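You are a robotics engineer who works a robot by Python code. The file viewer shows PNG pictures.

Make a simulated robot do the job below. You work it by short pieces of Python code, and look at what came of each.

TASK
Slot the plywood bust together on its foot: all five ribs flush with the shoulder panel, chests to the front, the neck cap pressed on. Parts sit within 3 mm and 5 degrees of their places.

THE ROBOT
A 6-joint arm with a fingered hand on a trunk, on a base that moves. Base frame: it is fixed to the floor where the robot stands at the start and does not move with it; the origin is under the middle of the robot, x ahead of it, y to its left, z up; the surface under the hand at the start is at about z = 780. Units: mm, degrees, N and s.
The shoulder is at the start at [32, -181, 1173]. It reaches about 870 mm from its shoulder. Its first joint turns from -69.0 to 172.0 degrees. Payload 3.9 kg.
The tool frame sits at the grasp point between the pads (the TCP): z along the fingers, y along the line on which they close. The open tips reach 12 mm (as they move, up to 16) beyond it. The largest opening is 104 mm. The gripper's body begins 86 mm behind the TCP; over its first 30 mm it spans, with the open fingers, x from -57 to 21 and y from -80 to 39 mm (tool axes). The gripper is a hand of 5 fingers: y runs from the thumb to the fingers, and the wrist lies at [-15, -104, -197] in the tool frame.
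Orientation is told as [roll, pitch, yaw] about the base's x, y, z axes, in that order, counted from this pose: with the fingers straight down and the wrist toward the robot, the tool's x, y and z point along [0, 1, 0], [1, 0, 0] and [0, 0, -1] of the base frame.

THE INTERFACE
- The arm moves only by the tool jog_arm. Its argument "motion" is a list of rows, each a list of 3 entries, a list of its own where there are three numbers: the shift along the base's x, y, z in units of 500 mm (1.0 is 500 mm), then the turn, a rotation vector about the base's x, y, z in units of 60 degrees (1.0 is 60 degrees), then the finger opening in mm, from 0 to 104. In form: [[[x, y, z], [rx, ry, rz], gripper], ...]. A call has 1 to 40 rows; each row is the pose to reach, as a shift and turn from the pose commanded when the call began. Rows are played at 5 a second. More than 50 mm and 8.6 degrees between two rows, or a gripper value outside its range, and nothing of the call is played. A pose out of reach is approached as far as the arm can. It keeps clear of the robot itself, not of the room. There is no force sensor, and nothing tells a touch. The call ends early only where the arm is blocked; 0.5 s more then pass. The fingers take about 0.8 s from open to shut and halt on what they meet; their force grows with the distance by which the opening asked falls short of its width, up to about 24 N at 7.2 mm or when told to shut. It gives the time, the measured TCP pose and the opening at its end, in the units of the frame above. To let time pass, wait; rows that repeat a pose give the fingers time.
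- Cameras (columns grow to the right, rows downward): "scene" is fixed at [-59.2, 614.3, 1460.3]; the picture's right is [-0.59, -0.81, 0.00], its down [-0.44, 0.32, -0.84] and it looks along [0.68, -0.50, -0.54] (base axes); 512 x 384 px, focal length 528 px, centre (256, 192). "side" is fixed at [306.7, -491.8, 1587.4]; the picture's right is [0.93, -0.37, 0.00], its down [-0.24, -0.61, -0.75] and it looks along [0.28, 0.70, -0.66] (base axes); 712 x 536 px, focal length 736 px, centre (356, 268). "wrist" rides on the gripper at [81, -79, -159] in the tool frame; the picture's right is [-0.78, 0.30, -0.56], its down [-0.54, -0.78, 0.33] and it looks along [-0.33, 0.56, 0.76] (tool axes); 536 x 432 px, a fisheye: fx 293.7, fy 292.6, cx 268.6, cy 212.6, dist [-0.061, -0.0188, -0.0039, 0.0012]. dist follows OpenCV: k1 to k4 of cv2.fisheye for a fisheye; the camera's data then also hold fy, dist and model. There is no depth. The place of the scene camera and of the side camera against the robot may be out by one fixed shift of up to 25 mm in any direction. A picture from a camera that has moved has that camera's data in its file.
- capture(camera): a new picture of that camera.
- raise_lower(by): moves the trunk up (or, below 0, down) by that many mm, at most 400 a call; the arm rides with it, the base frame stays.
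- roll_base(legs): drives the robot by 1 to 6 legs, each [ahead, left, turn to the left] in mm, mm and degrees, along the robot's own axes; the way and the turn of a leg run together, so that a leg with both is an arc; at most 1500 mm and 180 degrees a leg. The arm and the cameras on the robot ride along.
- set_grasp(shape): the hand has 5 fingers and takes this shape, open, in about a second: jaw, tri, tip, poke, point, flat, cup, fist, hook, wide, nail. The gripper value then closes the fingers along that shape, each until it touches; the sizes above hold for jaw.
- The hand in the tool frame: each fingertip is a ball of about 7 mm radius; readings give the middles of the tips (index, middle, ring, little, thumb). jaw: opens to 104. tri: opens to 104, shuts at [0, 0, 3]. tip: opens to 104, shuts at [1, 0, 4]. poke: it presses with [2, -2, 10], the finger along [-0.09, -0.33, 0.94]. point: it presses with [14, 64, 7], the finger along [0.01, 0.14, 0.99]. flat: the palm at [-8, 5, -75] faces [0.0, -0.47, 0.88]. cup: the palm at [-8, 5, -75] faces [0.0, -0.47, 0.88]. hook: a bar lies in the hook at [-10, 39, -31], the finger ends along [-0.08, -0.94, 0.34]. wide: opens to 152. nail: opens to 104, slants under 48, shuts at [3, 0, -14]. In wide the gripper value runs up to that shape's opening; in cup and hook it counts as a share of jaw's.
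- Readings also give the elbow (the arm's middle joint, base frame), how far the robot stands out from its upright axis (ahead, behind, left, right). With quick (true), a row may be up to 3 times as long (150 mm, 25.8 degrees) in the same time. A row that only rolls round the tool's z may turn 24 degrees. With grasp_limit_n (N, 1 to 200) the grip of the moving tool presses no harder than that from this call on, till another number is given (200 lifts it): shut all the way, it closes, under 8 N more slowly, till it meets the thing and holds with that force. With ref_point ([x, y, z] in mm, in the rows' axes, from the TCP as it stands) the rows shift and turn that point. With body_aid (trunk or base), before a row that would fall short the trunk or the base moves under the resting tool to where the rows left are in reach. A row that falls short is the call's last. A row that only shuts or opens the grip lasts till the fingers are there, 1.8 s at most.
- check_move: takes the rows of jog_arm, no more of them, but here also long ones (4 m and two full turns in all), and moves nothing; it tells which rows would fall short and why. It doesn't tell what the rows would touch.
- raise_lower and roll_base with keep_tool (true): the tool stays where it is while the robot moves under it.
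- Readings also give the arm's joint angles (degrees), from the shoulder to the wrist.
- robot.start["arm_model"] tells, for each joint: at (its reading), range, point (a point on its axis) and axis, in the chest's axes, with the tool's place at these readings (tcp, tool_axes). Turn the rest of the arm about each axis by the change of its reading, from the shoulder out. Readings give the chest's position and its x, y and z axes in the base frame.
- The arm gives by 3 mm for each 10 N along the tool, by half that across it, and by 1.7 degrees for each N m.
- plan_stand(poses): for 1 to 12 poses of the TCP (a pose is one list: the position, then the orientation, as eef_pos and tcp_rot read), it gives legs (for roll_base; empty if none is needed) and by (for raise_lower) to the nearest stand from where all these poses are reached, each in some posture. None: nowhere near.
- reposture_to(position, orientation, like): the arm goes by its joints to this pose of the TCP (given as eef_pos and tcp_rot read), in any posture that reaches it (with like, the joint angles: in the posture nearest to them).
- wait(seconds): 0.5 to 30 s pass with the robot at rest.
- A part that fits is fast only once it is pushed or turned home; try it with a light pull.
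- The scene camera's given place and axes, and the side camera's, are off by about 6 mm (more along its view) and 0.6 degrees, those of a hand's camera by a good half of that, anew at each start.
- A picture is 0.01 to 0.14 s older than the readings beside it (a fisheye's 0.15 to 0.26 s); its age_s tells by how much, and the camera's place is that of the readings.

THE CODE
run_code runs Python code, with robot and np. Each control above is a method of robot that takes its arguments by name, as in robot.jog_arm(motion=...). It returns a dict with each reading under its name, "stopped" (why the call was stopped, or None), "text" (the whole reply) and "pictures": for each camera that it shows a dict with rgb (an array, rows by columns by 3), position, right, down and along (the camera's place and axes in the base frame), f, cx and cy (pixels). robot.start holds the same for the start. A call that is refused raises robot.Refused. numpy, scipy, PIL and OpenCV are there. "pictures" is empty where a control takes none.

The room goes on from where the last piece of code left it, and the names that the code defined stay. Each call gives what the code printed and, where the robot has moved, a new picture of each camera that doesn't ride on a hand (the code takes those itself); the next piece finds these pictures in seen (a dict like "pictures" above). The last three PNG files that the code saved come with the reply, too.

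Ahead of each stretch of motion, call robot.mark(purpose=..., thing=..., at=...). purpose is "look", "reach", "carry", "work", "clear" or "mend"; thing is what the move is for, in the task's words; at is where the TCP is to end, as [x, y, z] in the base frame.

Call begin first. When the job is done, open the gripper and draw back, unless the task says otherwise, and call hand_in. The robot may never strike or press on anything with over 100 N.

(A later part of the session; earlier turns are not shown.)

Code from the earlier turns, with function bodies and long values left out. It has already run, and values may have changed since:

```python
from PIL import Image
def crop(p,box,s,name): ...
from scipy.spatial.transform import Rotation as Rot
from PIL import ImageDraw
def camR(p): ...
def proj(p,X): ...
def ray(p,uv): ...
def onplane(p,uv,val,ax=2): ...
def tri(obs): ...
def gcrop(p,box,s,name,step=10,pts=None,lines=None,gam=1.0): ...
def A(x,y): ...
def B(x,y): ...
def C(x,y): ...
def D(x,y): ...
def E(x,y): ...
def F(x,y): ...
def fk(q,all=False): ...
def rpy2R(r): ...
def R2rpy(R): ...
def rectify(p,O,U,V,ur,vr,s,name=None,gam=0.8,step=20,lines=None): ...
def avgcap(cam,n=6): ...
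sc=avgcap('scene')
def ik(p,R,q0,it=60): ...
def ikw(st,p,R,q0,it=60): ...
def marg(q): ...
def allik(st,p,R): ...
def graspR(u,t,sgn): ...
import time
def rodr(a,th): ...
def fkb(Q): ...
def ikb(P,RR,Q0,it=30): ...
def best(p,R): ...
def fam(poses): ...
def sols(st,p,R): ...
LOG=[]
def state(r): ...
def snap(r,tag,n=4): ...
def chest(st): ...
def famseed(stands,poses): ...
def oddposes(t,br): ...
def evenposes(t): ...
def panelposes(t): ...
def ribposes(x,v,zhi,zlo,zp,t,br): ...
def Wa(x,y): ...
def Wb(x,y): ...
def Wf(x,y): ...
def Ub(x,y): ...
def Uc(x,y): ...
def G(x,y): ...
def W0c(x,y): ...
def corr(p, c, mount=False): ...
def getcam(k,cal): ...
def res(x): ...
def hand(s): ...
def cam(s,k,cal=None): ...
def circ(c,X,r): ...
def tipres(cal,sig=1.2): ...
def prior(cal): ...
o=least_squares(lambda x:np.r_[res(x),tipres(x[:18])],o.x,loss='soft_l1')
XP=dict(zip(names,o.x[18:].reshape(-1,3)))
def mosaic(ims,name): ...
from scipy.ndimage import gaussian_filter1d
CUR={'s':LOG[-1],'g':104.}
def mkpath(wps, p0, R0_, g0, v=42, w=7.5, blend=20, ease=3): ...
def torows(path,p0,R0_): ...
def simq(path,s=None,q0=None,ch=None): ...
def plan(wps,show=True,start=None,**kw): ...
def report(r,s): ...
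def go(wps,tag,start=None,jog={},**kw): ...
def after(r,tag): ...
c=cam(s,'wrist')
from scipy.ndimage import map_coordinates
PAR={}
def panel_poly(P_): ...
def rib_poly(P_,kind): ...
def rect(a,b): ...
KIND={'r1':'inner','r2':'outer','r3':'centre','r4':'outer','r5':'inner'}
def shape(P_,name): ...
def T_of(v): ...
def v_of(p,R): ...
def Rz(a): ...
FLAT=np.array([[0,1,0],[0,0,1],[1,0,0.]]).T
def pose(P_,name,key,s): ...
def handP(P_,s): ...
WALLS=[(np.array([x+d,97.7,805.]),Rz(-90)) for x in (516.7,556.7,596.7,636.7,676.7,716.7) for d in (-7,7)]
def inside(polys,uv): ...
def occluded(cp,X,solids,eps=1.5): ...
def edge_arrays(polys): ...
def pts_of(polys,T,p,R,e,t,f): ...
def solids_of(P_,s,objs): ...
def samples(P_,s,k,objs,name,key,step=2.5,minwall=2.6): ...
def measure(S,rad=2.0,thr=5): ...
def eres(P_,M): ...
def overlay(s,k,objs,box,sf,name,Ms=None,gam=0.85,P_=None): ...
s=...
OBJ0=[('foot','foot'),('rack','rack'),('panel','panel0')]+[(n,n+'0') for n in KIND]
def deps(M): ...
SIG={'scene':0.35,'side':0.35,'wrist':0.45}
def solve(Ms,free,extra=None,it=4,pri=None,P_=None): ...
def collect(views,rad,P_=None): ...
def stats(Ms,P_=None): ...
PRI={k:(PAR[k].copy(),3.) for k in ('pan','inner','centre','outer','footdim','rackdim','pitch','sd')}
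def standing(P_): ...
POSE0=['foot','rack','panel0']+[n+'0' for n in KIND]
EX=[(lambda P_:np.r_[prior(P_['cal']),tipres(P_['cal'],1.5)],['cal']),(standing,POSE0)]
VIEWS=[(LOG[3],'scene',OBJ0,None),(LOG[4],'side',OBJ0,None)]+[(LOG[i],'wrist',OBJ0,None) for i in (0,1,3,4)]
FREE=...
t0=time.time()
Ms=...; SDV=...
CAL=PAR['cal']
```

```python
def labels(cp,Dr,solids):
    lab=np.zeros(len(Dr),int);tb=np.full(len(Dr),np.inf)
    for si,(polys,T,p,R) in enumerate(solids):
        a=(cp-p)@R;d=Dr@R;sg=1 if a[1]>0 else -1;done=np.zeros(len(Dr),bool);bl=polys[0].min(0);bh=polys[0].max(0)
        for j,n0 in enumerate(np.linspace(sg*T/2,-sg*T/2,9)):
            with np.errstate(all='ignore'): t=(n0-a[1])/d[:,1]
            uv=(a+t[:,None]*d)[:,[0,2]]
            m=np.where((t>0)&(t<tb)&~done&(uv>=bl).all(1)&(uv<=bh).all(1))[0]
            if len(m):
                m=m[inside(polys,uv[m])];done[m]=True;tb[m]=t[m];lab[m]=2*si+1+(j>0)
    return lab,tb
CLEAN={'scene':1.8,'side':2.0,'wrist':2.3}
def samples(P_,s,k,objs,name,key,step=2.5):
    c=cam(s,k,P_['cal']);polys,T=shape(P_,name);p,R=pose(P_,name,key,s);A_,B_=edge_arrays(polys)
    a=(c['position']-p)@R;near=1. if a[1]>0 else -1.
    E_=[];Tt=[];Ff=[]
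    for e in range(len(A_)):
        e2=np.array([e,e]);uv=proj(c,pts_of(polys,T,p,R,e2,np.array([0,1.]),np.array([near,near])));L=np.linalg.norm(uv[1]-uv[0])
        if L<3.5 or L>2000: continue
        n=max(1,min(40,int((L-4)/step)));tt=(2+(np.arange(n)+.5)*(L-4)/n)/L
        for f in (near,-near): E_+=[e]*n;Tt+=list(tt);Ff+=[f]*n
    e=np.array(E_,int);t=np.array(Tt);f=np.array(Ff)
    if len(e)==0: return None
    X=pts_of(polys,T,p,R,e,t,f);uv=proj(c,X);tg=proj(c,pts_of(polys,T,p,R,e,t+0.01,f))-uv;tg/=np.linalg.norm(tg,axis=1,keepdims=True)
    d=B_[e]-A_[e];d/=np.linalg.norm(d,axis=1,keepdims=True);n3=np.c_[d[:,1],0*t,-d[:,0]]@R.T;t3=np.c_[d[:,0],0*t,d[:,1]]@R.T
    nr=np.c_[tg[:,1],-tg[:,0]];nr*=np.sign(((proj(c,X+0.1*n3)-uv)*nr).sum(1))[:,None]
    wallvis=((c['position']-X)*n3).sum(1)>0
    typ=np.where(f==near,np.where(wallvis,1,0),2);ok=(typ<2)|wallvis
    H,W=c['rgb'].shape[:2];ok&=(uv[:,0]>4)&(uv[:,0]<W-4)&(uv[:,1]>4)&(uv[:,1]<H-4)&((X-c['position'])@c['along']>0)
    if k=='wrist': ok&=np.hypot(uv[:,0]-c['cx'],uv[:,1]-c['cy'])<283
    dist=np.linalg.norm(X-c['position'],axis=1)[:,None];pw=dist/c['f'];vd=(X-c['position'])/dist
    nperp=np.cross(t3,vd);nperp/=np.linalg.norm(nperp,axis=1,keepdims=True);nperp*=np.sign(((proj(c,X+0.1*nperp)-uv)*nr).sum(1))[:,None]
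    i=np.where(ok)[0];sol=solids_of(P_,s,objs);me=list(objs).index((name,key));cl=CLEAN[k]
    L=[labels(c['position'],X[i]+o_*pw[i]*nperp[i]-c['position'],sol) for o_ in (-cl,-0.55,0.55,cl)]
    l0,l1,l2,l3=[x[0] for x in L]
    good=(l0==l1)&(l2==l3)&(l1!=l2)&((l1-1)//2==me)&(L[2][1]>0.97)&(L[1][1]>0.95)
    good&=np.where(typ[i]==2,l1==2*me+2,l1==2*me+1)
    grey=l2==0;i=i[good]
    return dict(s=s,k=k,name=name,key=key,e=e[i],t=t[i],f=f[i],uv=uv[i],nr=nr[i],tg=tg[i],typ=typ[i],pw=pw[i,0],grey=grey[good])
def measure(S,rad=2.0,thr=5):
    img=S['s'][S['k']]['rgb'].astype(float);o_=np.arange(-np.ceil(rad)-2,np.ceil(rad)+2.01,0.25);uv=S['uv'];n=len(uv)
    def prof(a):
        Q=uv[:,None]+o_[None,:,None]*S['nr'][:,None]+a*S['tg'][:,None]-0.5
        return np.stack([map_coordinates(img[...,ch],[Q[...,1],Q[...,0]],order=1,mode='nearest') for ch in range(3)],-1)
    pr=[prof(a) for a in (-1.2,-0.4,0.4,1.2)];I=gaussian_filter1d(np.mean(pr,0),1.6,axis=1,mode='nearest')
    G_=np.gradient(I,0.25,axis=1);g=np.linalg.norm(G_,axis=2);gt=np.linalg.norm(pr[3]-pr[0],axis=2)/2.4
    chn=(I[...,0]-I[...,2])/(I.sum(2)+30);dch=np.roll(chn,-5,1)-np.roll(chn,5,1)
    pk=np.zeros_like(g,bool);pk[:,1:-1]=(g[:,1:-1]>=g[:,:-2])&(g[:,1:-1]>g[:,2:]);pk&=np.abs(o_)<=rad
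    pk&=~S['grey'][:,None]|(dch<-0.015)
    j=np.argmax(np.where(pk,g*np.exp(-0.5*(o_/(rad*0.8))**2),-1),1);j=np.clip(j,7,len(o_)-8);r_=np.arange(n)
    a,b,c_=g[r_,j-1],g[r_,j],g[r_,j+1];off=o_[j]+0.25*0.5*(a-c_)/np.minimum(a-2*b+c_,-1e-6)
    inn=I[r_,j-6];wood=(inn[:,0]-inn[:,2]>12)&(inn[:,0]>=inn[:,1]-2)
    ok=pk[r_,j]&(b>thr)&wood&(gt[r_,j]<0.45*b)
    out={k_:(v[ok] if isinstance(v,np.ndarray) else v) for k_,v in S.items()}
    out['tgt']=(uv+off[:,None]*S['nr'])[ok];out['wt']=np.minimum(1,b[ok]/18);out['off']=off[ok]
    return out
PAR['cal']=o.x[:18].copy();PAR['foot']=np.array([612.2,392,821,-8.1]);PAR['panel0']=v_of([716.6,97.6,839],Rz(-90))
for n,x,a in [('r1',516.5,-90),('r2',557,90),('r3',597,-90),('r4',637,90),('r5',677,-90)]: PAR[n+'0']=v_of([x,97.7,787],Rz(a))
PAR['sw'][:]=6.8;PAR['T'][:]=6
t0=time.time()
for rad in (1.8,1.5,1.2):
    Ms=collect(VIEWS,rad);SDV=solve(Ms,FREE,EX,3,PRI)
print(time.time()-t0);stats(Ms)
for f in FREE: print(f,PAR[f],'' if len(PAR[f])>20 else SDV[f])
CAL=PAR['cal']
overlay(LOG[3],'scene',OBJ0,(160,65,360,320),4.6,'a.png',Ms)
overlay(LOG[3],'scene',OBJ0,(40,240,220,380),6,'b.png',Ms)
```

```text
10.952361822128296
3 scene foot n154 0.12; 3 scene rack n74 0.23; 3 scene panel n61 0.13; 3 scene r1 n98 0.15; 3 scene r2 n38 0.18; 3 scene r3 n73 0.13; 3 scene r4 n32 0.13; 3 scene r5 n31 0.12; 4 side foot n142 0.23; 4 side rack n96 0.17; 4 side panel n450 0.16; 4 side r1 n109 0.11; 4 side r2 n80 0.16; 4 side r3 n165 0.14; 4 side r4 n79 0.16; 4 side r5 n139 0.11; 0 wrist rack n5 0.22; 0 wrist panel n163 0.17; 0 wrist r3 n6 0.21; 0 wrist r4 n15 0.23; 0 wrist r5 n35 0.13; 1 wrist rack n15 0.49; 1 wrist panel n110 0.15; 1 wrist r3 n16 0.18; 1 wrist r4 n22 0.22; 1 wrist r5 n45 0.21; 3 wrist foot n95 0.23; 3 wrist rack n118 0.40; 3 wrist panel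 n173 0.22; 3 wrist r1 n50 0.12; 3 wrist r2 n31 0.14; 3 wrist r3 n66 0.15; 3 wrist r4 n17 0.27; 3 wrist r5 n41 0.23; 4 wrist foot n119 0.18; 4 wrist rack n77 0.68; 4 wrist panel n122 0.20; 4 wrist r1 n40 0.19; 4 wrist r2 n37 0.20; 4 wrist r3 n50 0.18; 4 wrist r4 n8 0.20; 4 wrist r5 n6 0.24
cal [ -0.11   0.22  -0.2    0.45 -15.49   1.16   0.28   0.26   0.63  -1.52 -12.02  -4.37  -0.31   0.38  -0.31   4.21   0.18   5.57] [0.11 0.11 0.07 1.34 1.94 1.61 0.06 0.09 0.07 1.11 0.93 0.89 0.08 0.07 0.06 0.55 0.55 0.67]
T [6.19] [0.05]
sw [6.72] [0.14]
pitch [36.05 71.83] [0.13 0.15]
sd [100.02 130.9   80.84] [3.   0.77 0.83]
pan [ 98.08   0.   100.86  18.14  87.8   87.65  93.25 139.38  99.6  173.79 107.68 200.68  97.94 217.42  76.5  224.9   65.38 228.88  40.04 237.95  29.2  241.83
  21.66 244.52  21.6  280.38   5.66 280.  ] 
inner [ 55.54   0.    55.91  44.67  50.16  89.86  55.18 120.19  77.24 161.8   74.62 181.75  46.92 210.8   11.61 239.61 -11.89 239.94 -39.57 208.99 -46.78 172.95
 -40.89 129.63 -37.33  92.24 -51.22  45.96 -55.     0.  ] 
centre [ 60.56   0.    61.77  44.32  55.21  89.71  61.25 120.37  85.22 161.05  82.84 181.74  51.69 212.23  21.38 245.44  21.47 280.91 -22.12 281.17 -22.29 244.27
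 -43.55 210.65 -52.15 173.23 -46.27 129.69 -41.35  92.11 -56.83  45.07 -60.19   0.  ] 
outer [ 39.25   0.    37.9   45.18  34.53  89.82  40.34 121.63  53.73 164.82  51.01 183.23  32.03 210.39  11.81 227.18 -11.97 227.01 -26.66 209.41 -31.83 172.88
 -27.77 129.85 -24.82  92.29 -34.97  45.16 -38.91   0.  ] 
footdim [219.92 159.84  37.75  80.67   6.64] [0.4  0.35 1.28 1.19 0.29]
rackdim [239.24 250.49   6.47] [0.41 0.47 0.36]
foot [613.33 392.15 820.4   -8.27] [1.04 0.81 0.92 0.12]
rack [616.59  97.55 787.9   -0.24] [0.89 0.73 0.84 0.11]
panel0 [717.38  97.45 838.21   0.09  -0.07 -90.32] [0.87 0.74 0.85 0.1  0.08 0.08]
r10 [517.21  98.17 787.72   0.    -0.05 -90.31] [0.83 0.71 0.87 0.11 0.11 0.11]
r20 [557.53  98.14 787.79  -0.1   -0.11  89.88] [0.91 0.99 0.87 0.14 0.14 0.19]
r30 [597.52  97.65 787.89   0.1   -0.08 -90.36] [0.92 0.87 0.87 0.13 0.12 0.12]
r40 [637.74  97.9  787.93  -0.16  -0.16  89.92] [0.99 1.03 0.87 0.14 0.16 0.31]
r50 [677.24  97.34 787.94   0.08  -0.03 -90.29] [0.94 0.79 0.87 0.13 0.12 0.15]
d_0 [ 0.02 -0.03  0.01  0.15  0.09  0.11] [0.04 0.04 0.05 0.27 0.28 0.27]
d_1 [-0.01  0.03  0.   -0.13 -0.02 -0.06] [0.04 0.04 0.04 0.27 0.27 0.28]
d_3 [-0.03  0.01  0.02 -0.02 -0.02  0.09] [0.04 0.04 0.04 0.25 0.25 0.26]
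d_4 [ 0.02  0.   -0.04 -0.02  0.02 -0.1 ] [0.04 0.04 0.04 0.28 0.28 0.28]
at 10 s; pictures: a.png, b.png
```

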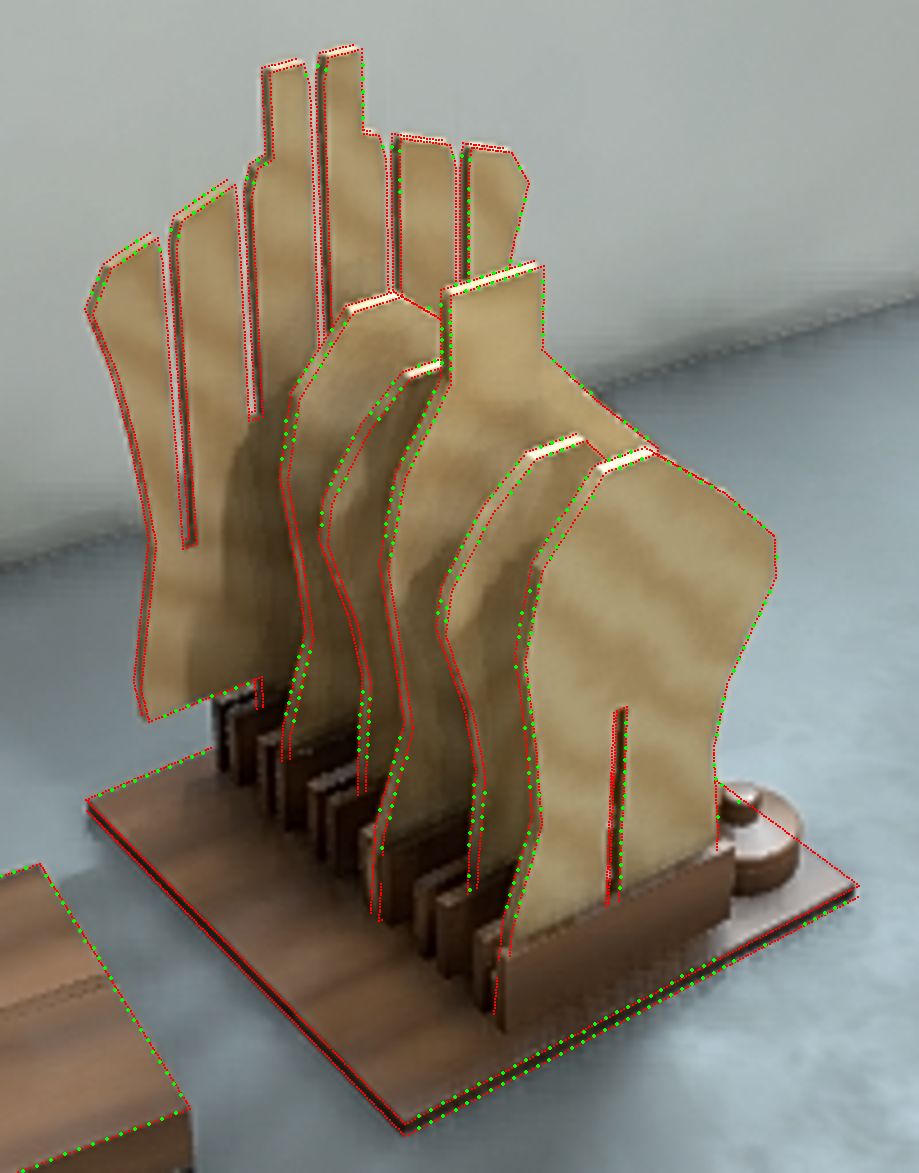

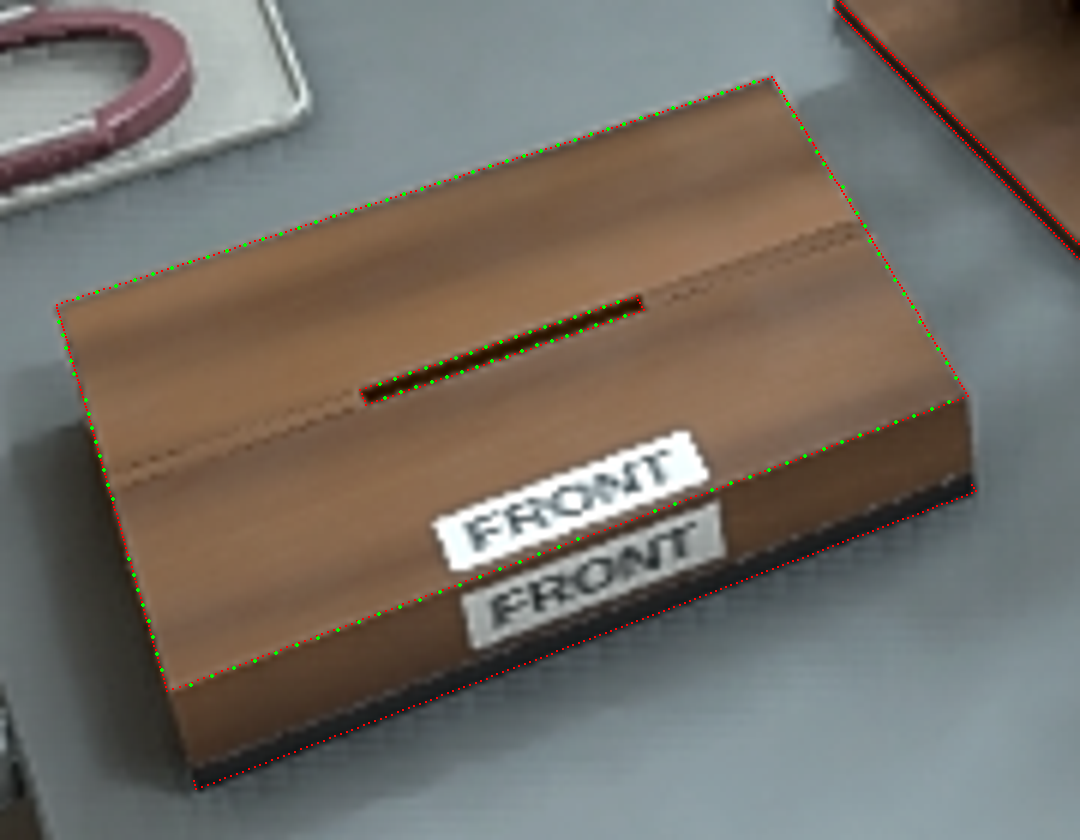

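```python
def after(r,tag,n=4):
    s=snap(r,tag,n);s['i']=len(LOG)-1;CUR['s']=s;CUR['r']=r;report(r,s)
    if r['stopped'] or 'short' in r['text']: print(r['text'])
    return s
def go(wps,tag,start=None,jog={},tail=[],**kw):
    path,rows=plan(wps,start=start,**kw)
    rows=rows+[[rows[-1][0],rows[-1][1],g] for g in tail]
    assert len(rows)<=40
    c=robot.check_move(motion=rows)
    if not c['text'].startswith('every row is in reach'):
        print('CHECK:',c['text']);return None
    r=robot.jog_arm(motion=rows,**jog);CUR['g']=rows[-1][2];CUR['cmd']=(path[-1][0],path[-1][1])
    return after(r,tag)
robot.mark(purpose='reach',thing='shoulder panel',at=[717.6,97.5,1097])
s=go([([717.6,97.5,1170],rpy2R([0,0,-0.3]),40),([717.6,97.5,1097],None,36)],'panel pre')
print(s['tips'])
c=cam(s,'wrist',PAR['cal']);p,R=hand(s)
overlay(s,'wrist',OBJ0,(100,120,400,420),3.5,'a.png')
gcrop(s['side'],(420,60,560,220),6,'b.png',step=0)
gcrop(s['scene'],(170,10,300,130),7,'c.png',step=0)
```

```text
rows 10 ik ok True margin [ 94.  70.  37. 124.   7. 141.] max step 8.0 end [ 28.  57.  73.  33. -76.  31.]
panel pre 5 t 12.9 stopped None | hand [ 716.95   96.77 1097.7 ] [-0.33 -0.02 -0.  ] | read [ 716.5   98.9 1097.6] [-0.2  0.  -0.1] gap 37.0 q [ 25.3  58.9  75.9  33.9 -76.   32.6] base [-93.2, 244.9, 45.9] chest z 1344.2
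[[  6.6  25.4   4. ]
 [-10.8  25.1   3.3]
 [-27.3  25.2  -0.2]
 [-42.8  28.1 -11.9]
 [  0.2 -26.4   3. ]]
at 13 s; pictures: scene, side, a.png, b.png, c.png
```

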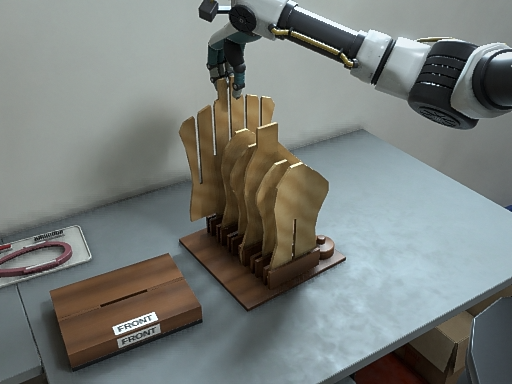

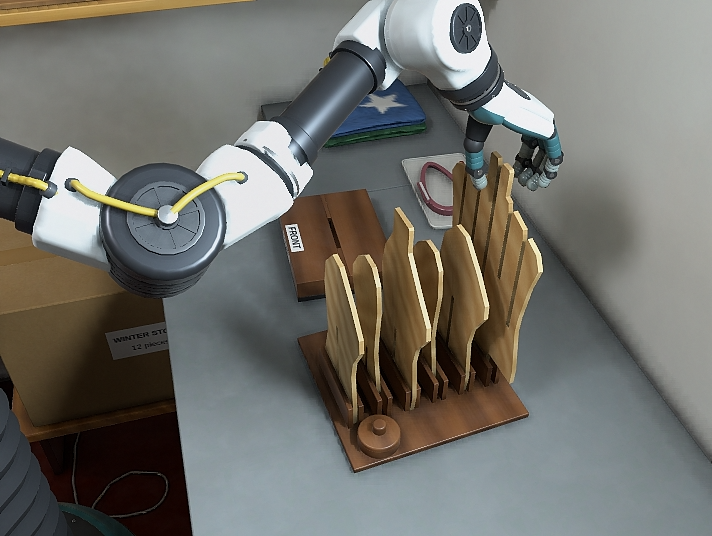

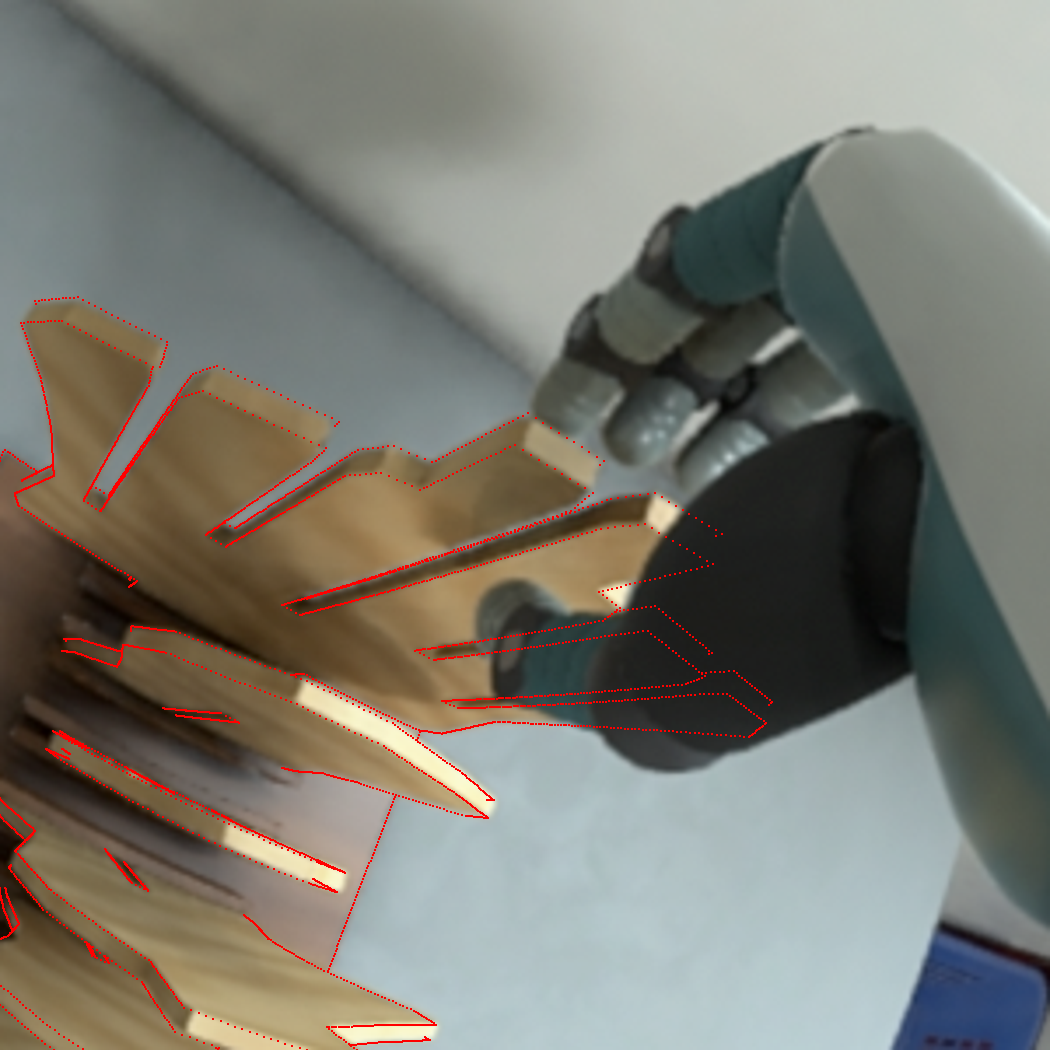

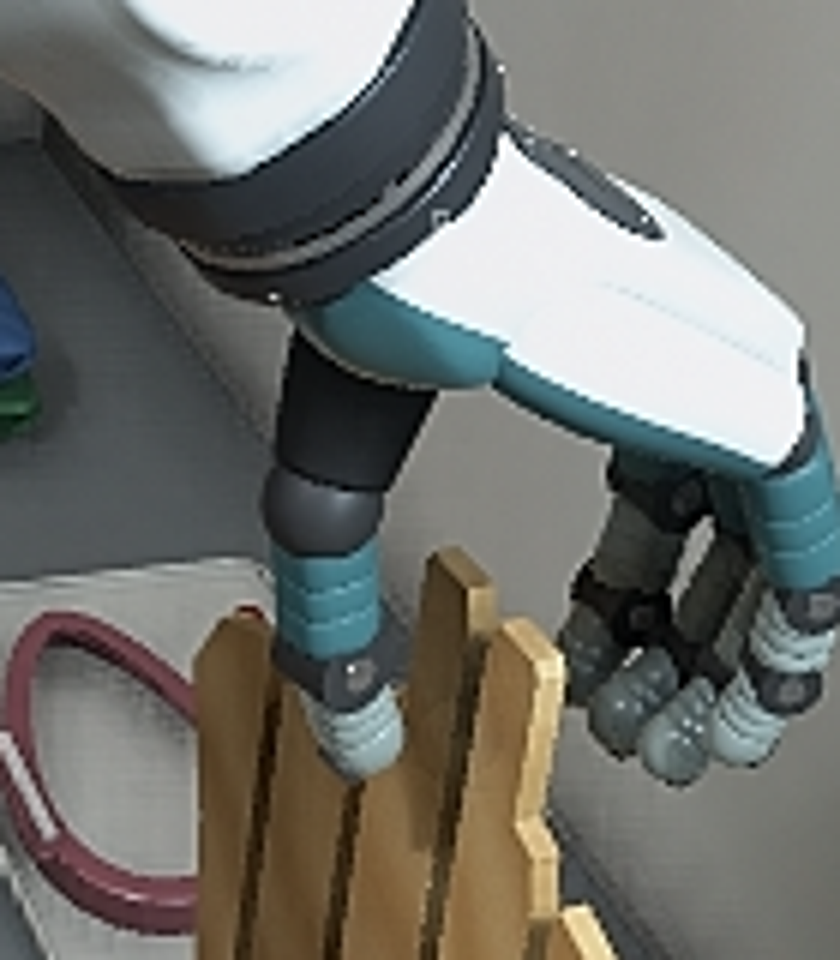

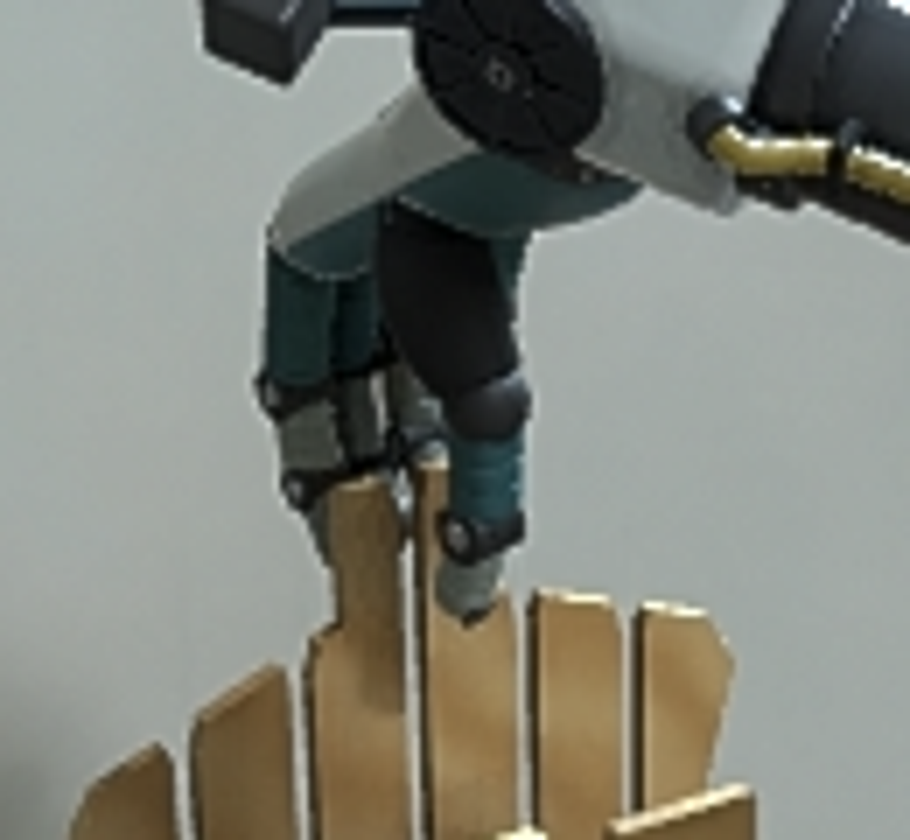

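```python
def grip(g,tag,n=1,**kw):
    r=robot.jog_arm(motion=[[[0,0,0],[0,0,0],g]]*n,**kw);CUR['g']=g
    s=after(r,tag);print(s['tips'].tolist());return s
s=grip(0,'panel closed')
overlay(s,'wrist',OBJ0,(100,120,400,420),3.5,'a.png')
overlay(s,'side',OBJ0,(420,60,560,400),3.5,'b.png')
overlay(s,'scene',OBJ0,(170,10,300,230),5,'c.png')
```

```text
panel closed 6 t 15.9 stopped None | hand [ 715.43   97.58 1098.59] [-0.32  0.05 -0.09] | read [ 713.    98.8 1098.3] [-0.3  0.1 -0.1] gap 0.1 q [ 24.8  59.2  76.6  34.1 -76.3  33.1] base [-93.2, 244.9, 45.9] chest z 1344.1
[[4.5, 4.5, 4.1], [-11.0, 4.4, 2.7], [-28.0, 1.0, 1.2], [-43.1, 1.7, -11.5], [-0.1, -5.2, 2.1]]
at 16 s; pictures: scene, side, a.png, b.png, c.png
```

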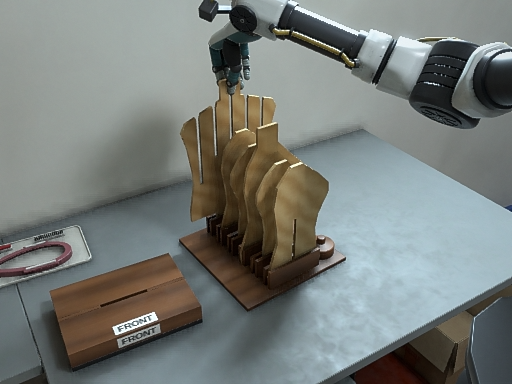

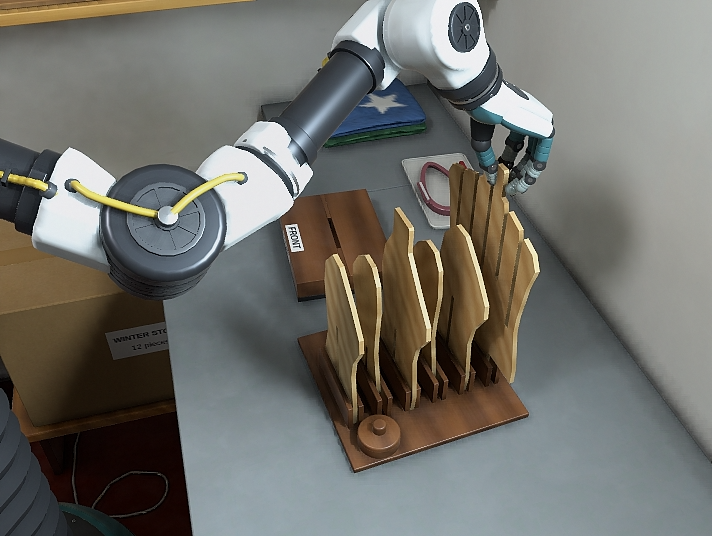

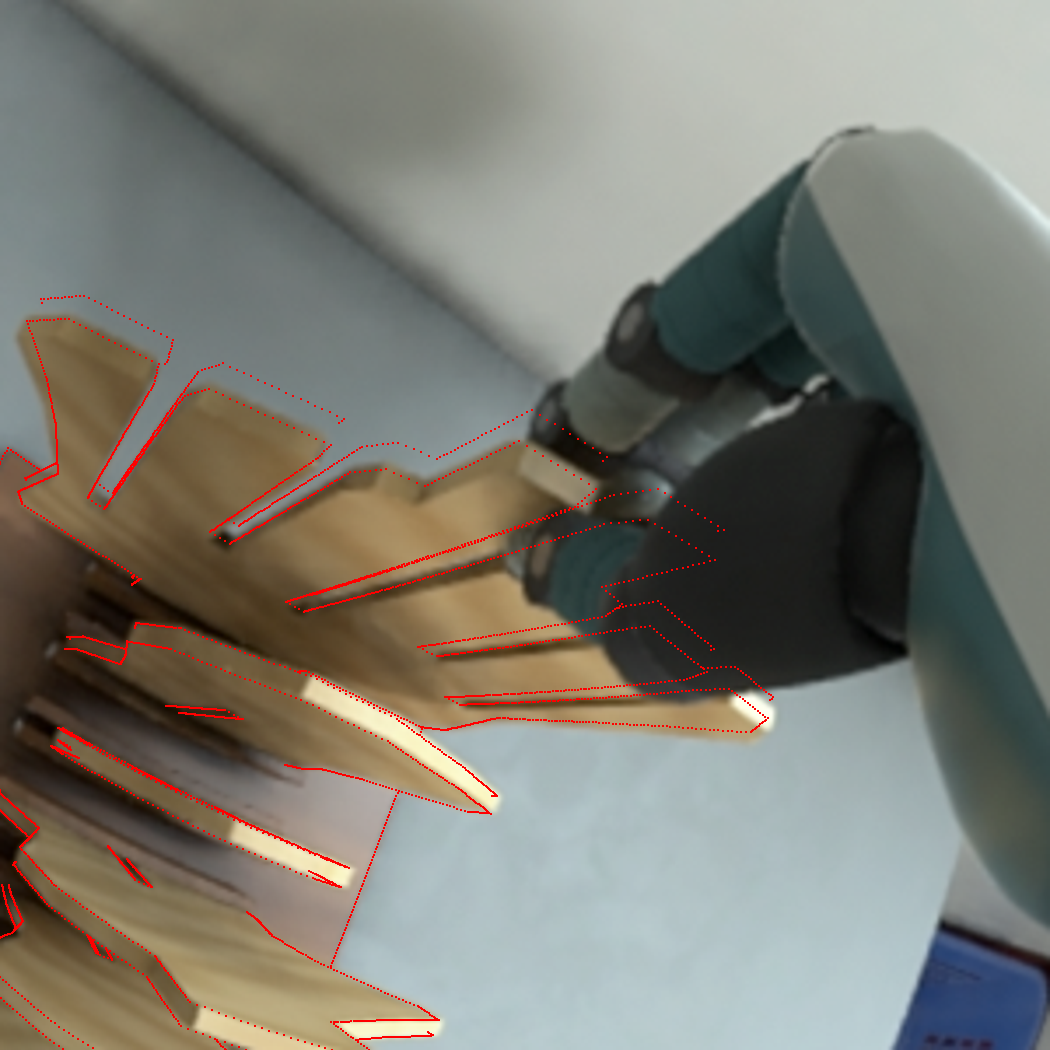

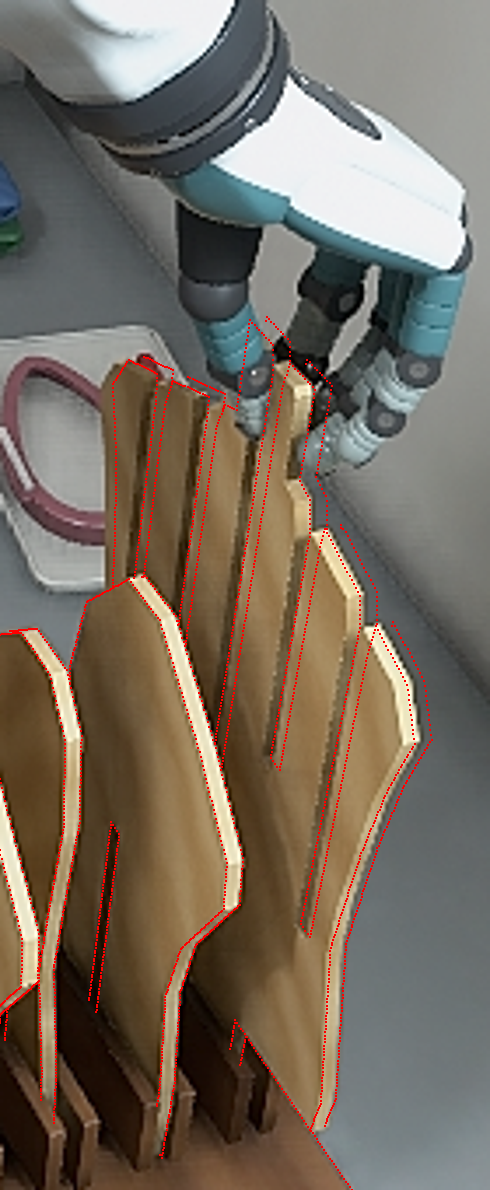

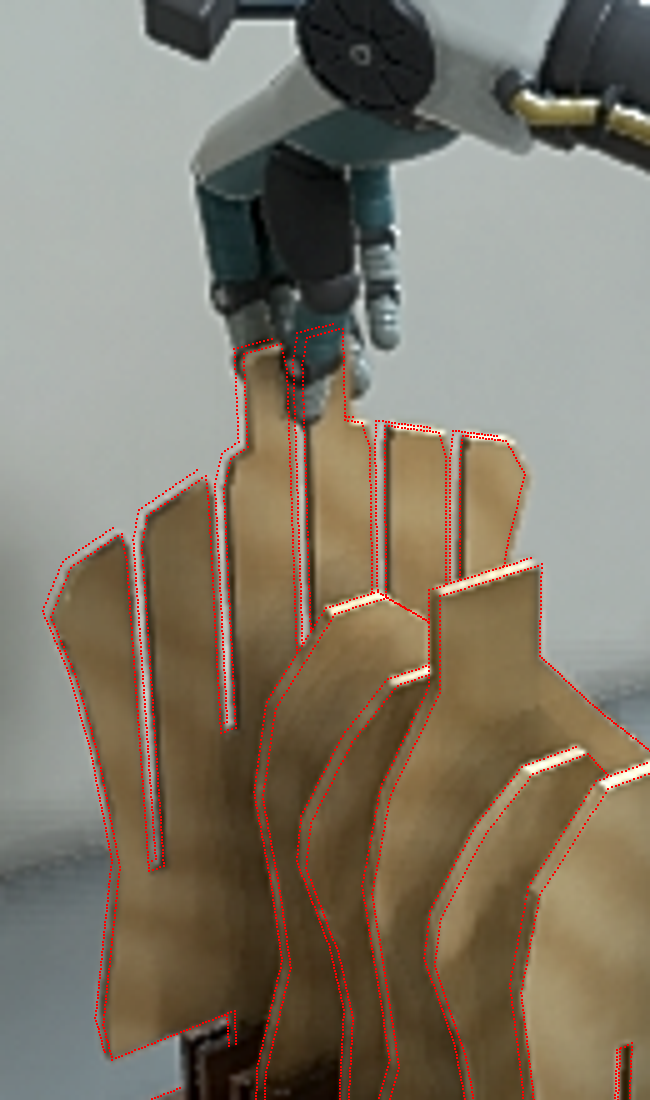

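```python
def inhand(s,p,R):
    hp,hR=handP(PAR,s);return hR.T@(p-hp),hR.T@R
def fitpose(views,key,rads=(3,2,1.3),sig=(10,10,10,5,5,5),free=(),pri={},show=True):
    name=[n for v in views for n,k in v[2] if k==key][0]
    pr=dict(PRI);pr.update(pri);pr[key]=(PAR[key].copy(),sig)
    for rad in rads:
        Ms=collect([(s,k,o_,[name]) for s,k,o_ in views],rad);sv=solve(Ms,[key]+list(free),None,3,pr)
    if show: stats(Ms);print(key,PAR[key],'+-',sv[key])
    return Ms
def sub(objs,**kw): return [(n,kw.get(n,k)) for n,k in objs]
s=LOG[6]
p,R=T_of(PAR['panel0']);dR=Rot.from_euler('y',-1.15,degrees=True).as_matrix();piv=p+[0,0,-35]
PAR['panel6']=v_of(piv+dR@(p-piv),dR@R)
O6=sub(OBJ0,panel='panel6')
Ms=fitpose([(s,k,O6) for k in ('scene','side','wrist')],'panel6')
p,R=T_of(PAR['panel6']);hp,hR=hand(s)
print('tips in panel frame',(hp+s['tips']@hR.T-p)@R)
print(inhand(s,p+R@[0,0,258],R))
overlay(s,'wrist',O6,(100,120,400,420),3.5,'a.png',Ms)
gcrop(s['side'],(460,120,560,220),10,'b.png',step=0,lines=[circ(cam(s,'side',PAR['cal']),X,7) for X in hp+s['tips']@hR.T])
```

```text
6 scene panel n60 0.23; 6 side panel n408 0.20; 6 wrist panel n283 0.45
panel6 [717.04  97.35 838.43   0.86  -1.16 -90.03] +- [0.12 0.18 0.13 0.05 0.04 0.03]
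tips in panel frame [[ -3.86   8.62 255.91]
 [ 11.64   8.54 257.35]
 [ 28.63   5.16 258.97]
 [ 43.7    6.15 271.69]
 [  0.73  -1.03 258.15]]
(array([ 0.63, -4.16,  2.22]), array([[-1.  ,  0.  , -0.  ],
       [ 0.  ,  1.  , -0.02],
       [ 0.  , -0.02, -1.  ]]))
at 16 s; pictures: a.png, b.png
```

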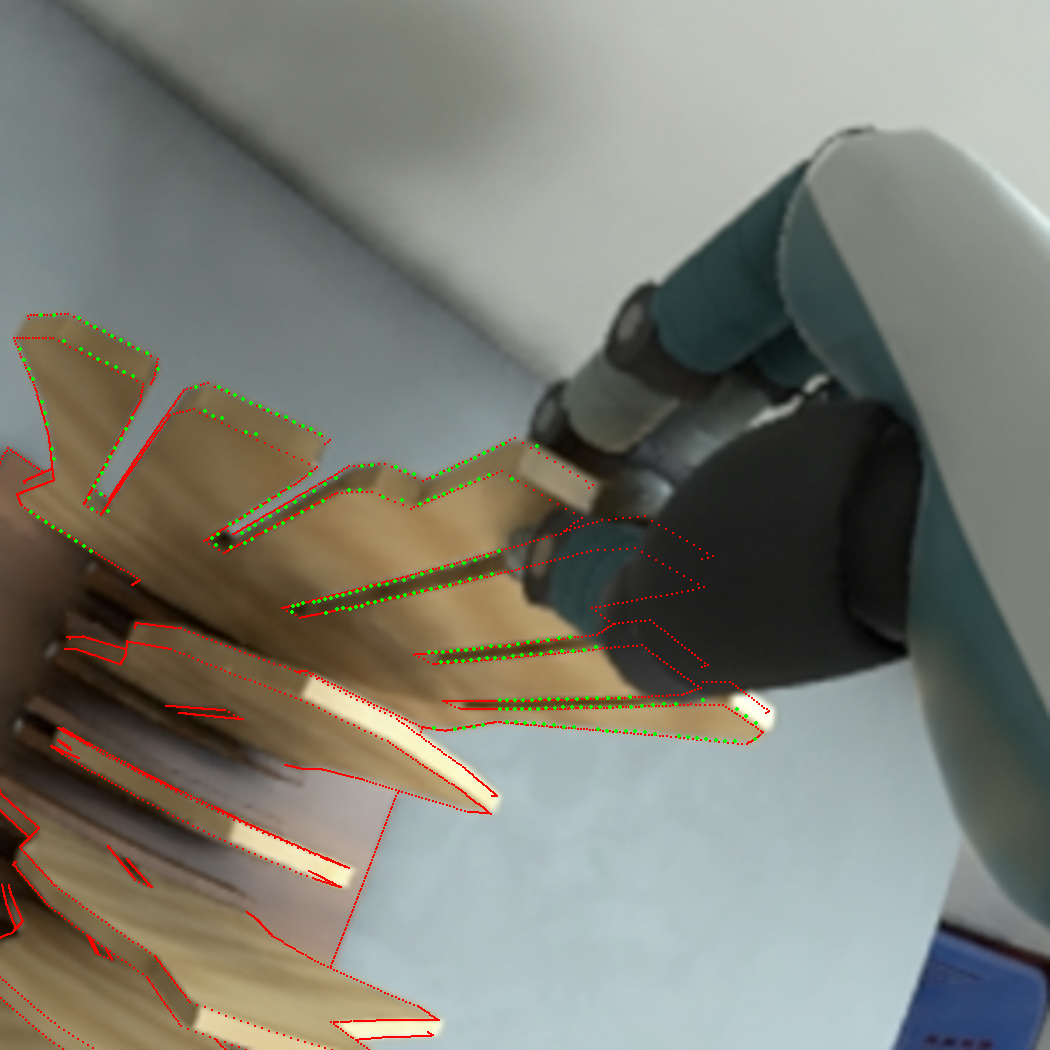

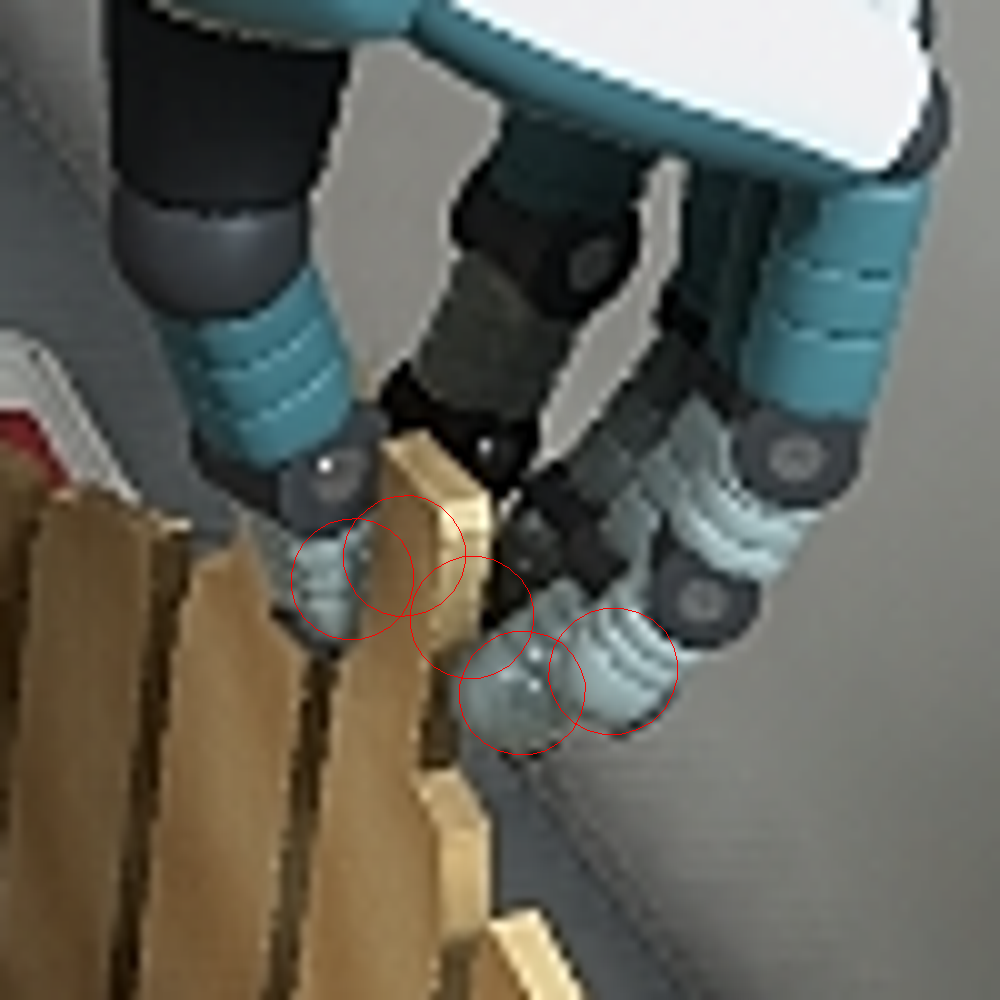

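```python
robot.mark(purpose='mend',thing='shoulder panel',at=[717,82,1070])
s=grip(10,'panel eased')
PAR['panel7']=PAR['panel6'].copy();O7=sub(OBJ0,panel='panel7')
overlay(s,'wrist',O7,(100,120,400,420),3.5,'a.png')
overlay(s,'side',O7,(420,60,560,430),3.2,'b.png')
```

```text
panel eased 7 t 17.2 stopped None | hand [ 715.     99.38 1097.92] [-0.25 -0.04 -0.01] | read [ 714.3   98.4 1100. ] [-0.3 -0.1 -0.1] gap 11.0 q [ 24.9  59.2  76.6  34.1 -76.3  33.1] base [-93.2, 244.9, 45.9] chest z 1344.6
[[4.7, 9.0, 3.8], [-12.5, 9.7, 2.9], [-27.2, 6.1, 0.9], [-42.1, 8.0, -12.0], [-0.1, -10.7, 0.9]]
at 17 s; pictures: scene, side, a.png, b.png
```

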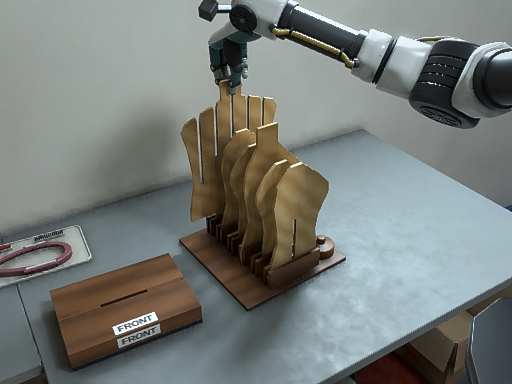

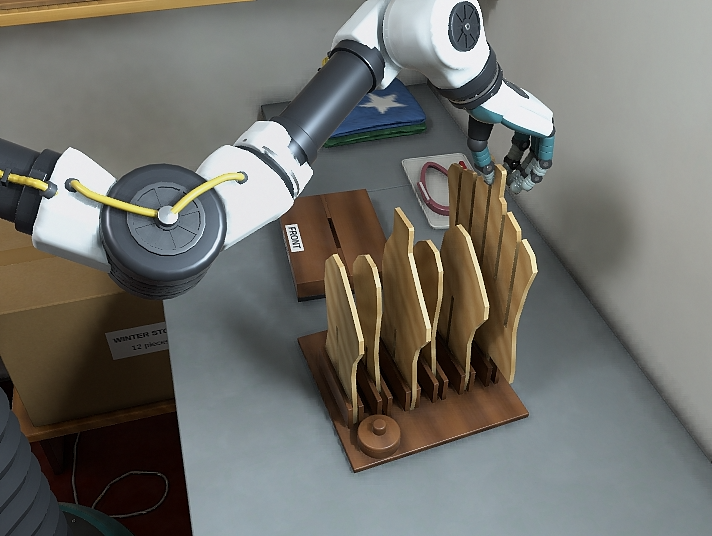

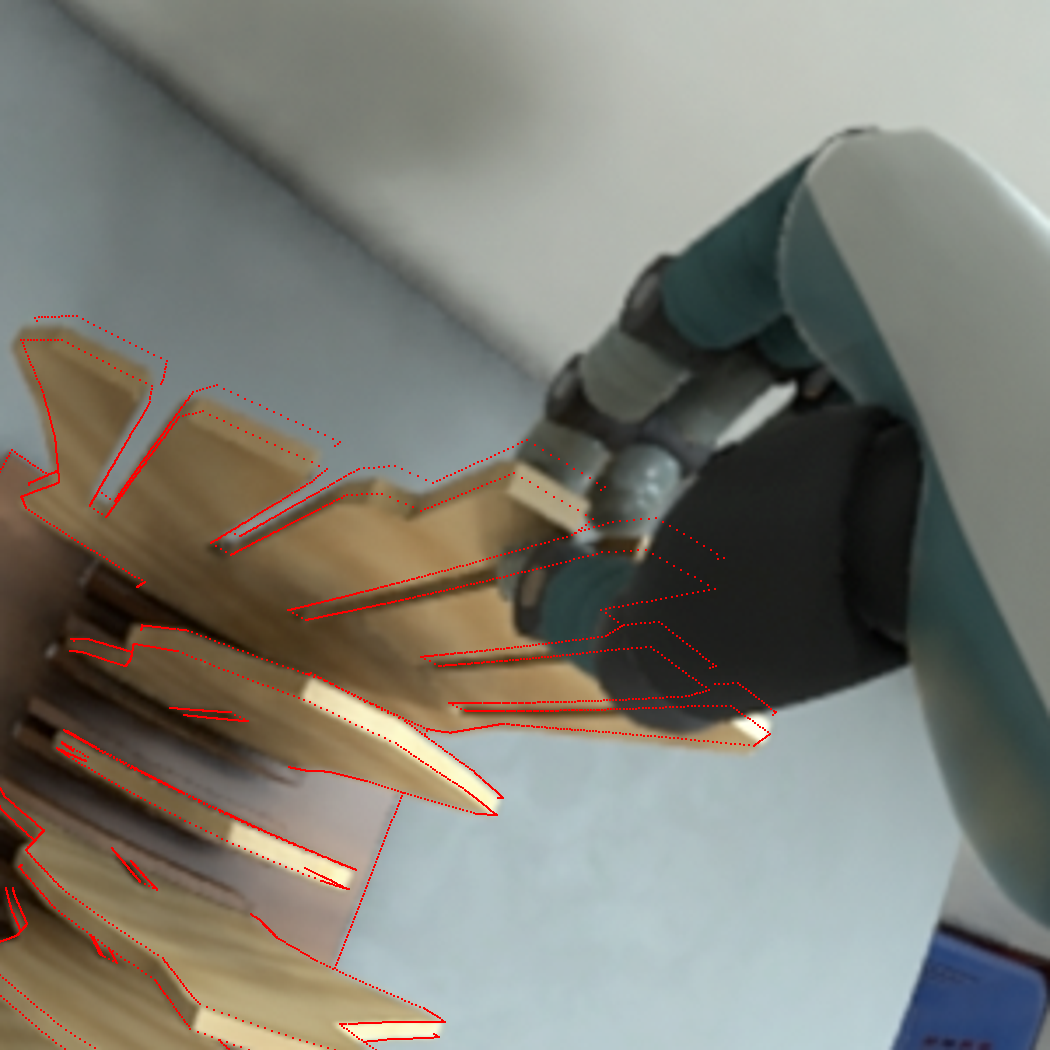

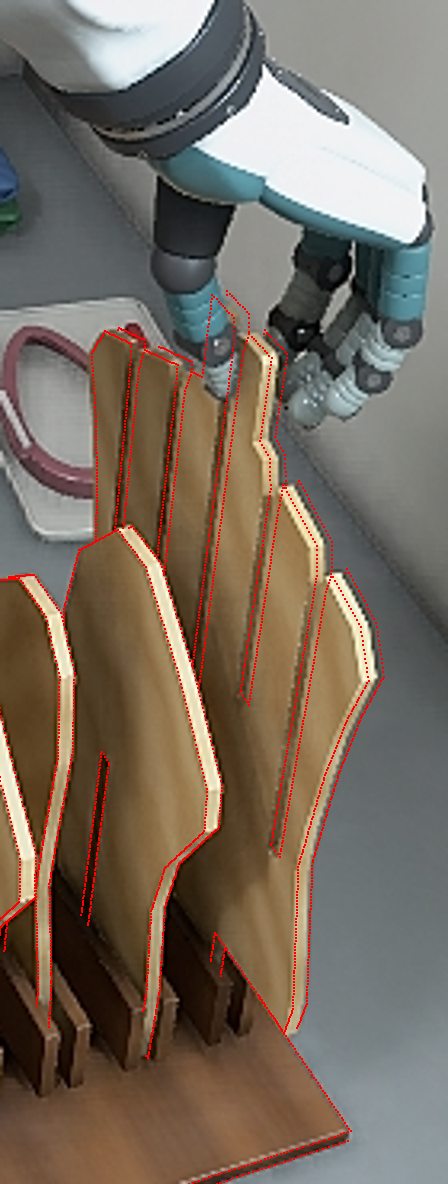

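```python
s=grip(22,'panel eased2')
p,R=T_of(PAR['panel0']);dR=Rot.from_euler('y',-2.2,degrees=True).as_matrix();piv=p+[0,0,-35]
PAR['panel8']=v_of(piv+dR@(p-piv),dR@R);O8=sub(OBJ0,panel='panel8')
Ms=fitpose([(s,k,O8) for k in ('scene','side')],'panel8')
p,R=T_of(PAR['panel8']);hp,hR=hand(s)
print('tips in panel frame',(hp+s['tips']@hR.T-p)@R)
overlay(s,'wrist',O8,(100,120,400,420),3.5,'a.png')
overlay(s,'side',O8,(420,60,560,430),3.2,'b.png')
```

```text
panel eased2 8 t 18.2 stopped None | hand [ 714.39   99.09 1098.26] [-0.25 -0.01 -0.02] | read [ 714.7   98.4 1099.2] [-0.3  0.  -0.1] gap 24.2 q [ 24.9  59.2  76.6  34.2 -76.3  33. ] base [-93.3, 244.9, 45.9] chest z 1344.5
[[6.8, 18.1, 3.1], [-10.8, 17.8, 3.7], [-28.2, 17.3, 0.2], [-42.6, 21.7, -12.2], [0.2, -21.6, 3.4]]
8 scene panel n58 0.15; 8 side panel n416 0.18
panel8 [715.23  96.57 838.35   1.29  -1.28 -90.32] +- [0.2  0.34 0.16 0.1  0.05 0.05]
tips in panel frame [[ -9.45  24.53 256.19]
 [  8.16  24.31 255.68]
 [ 25.54  24.01 259.27]
 [ 39.86  28.84 271.6 ]
 [ -2.63 -15.12 257.05]]
at 19 s; pictures: scene, side, a.png, b.png
```

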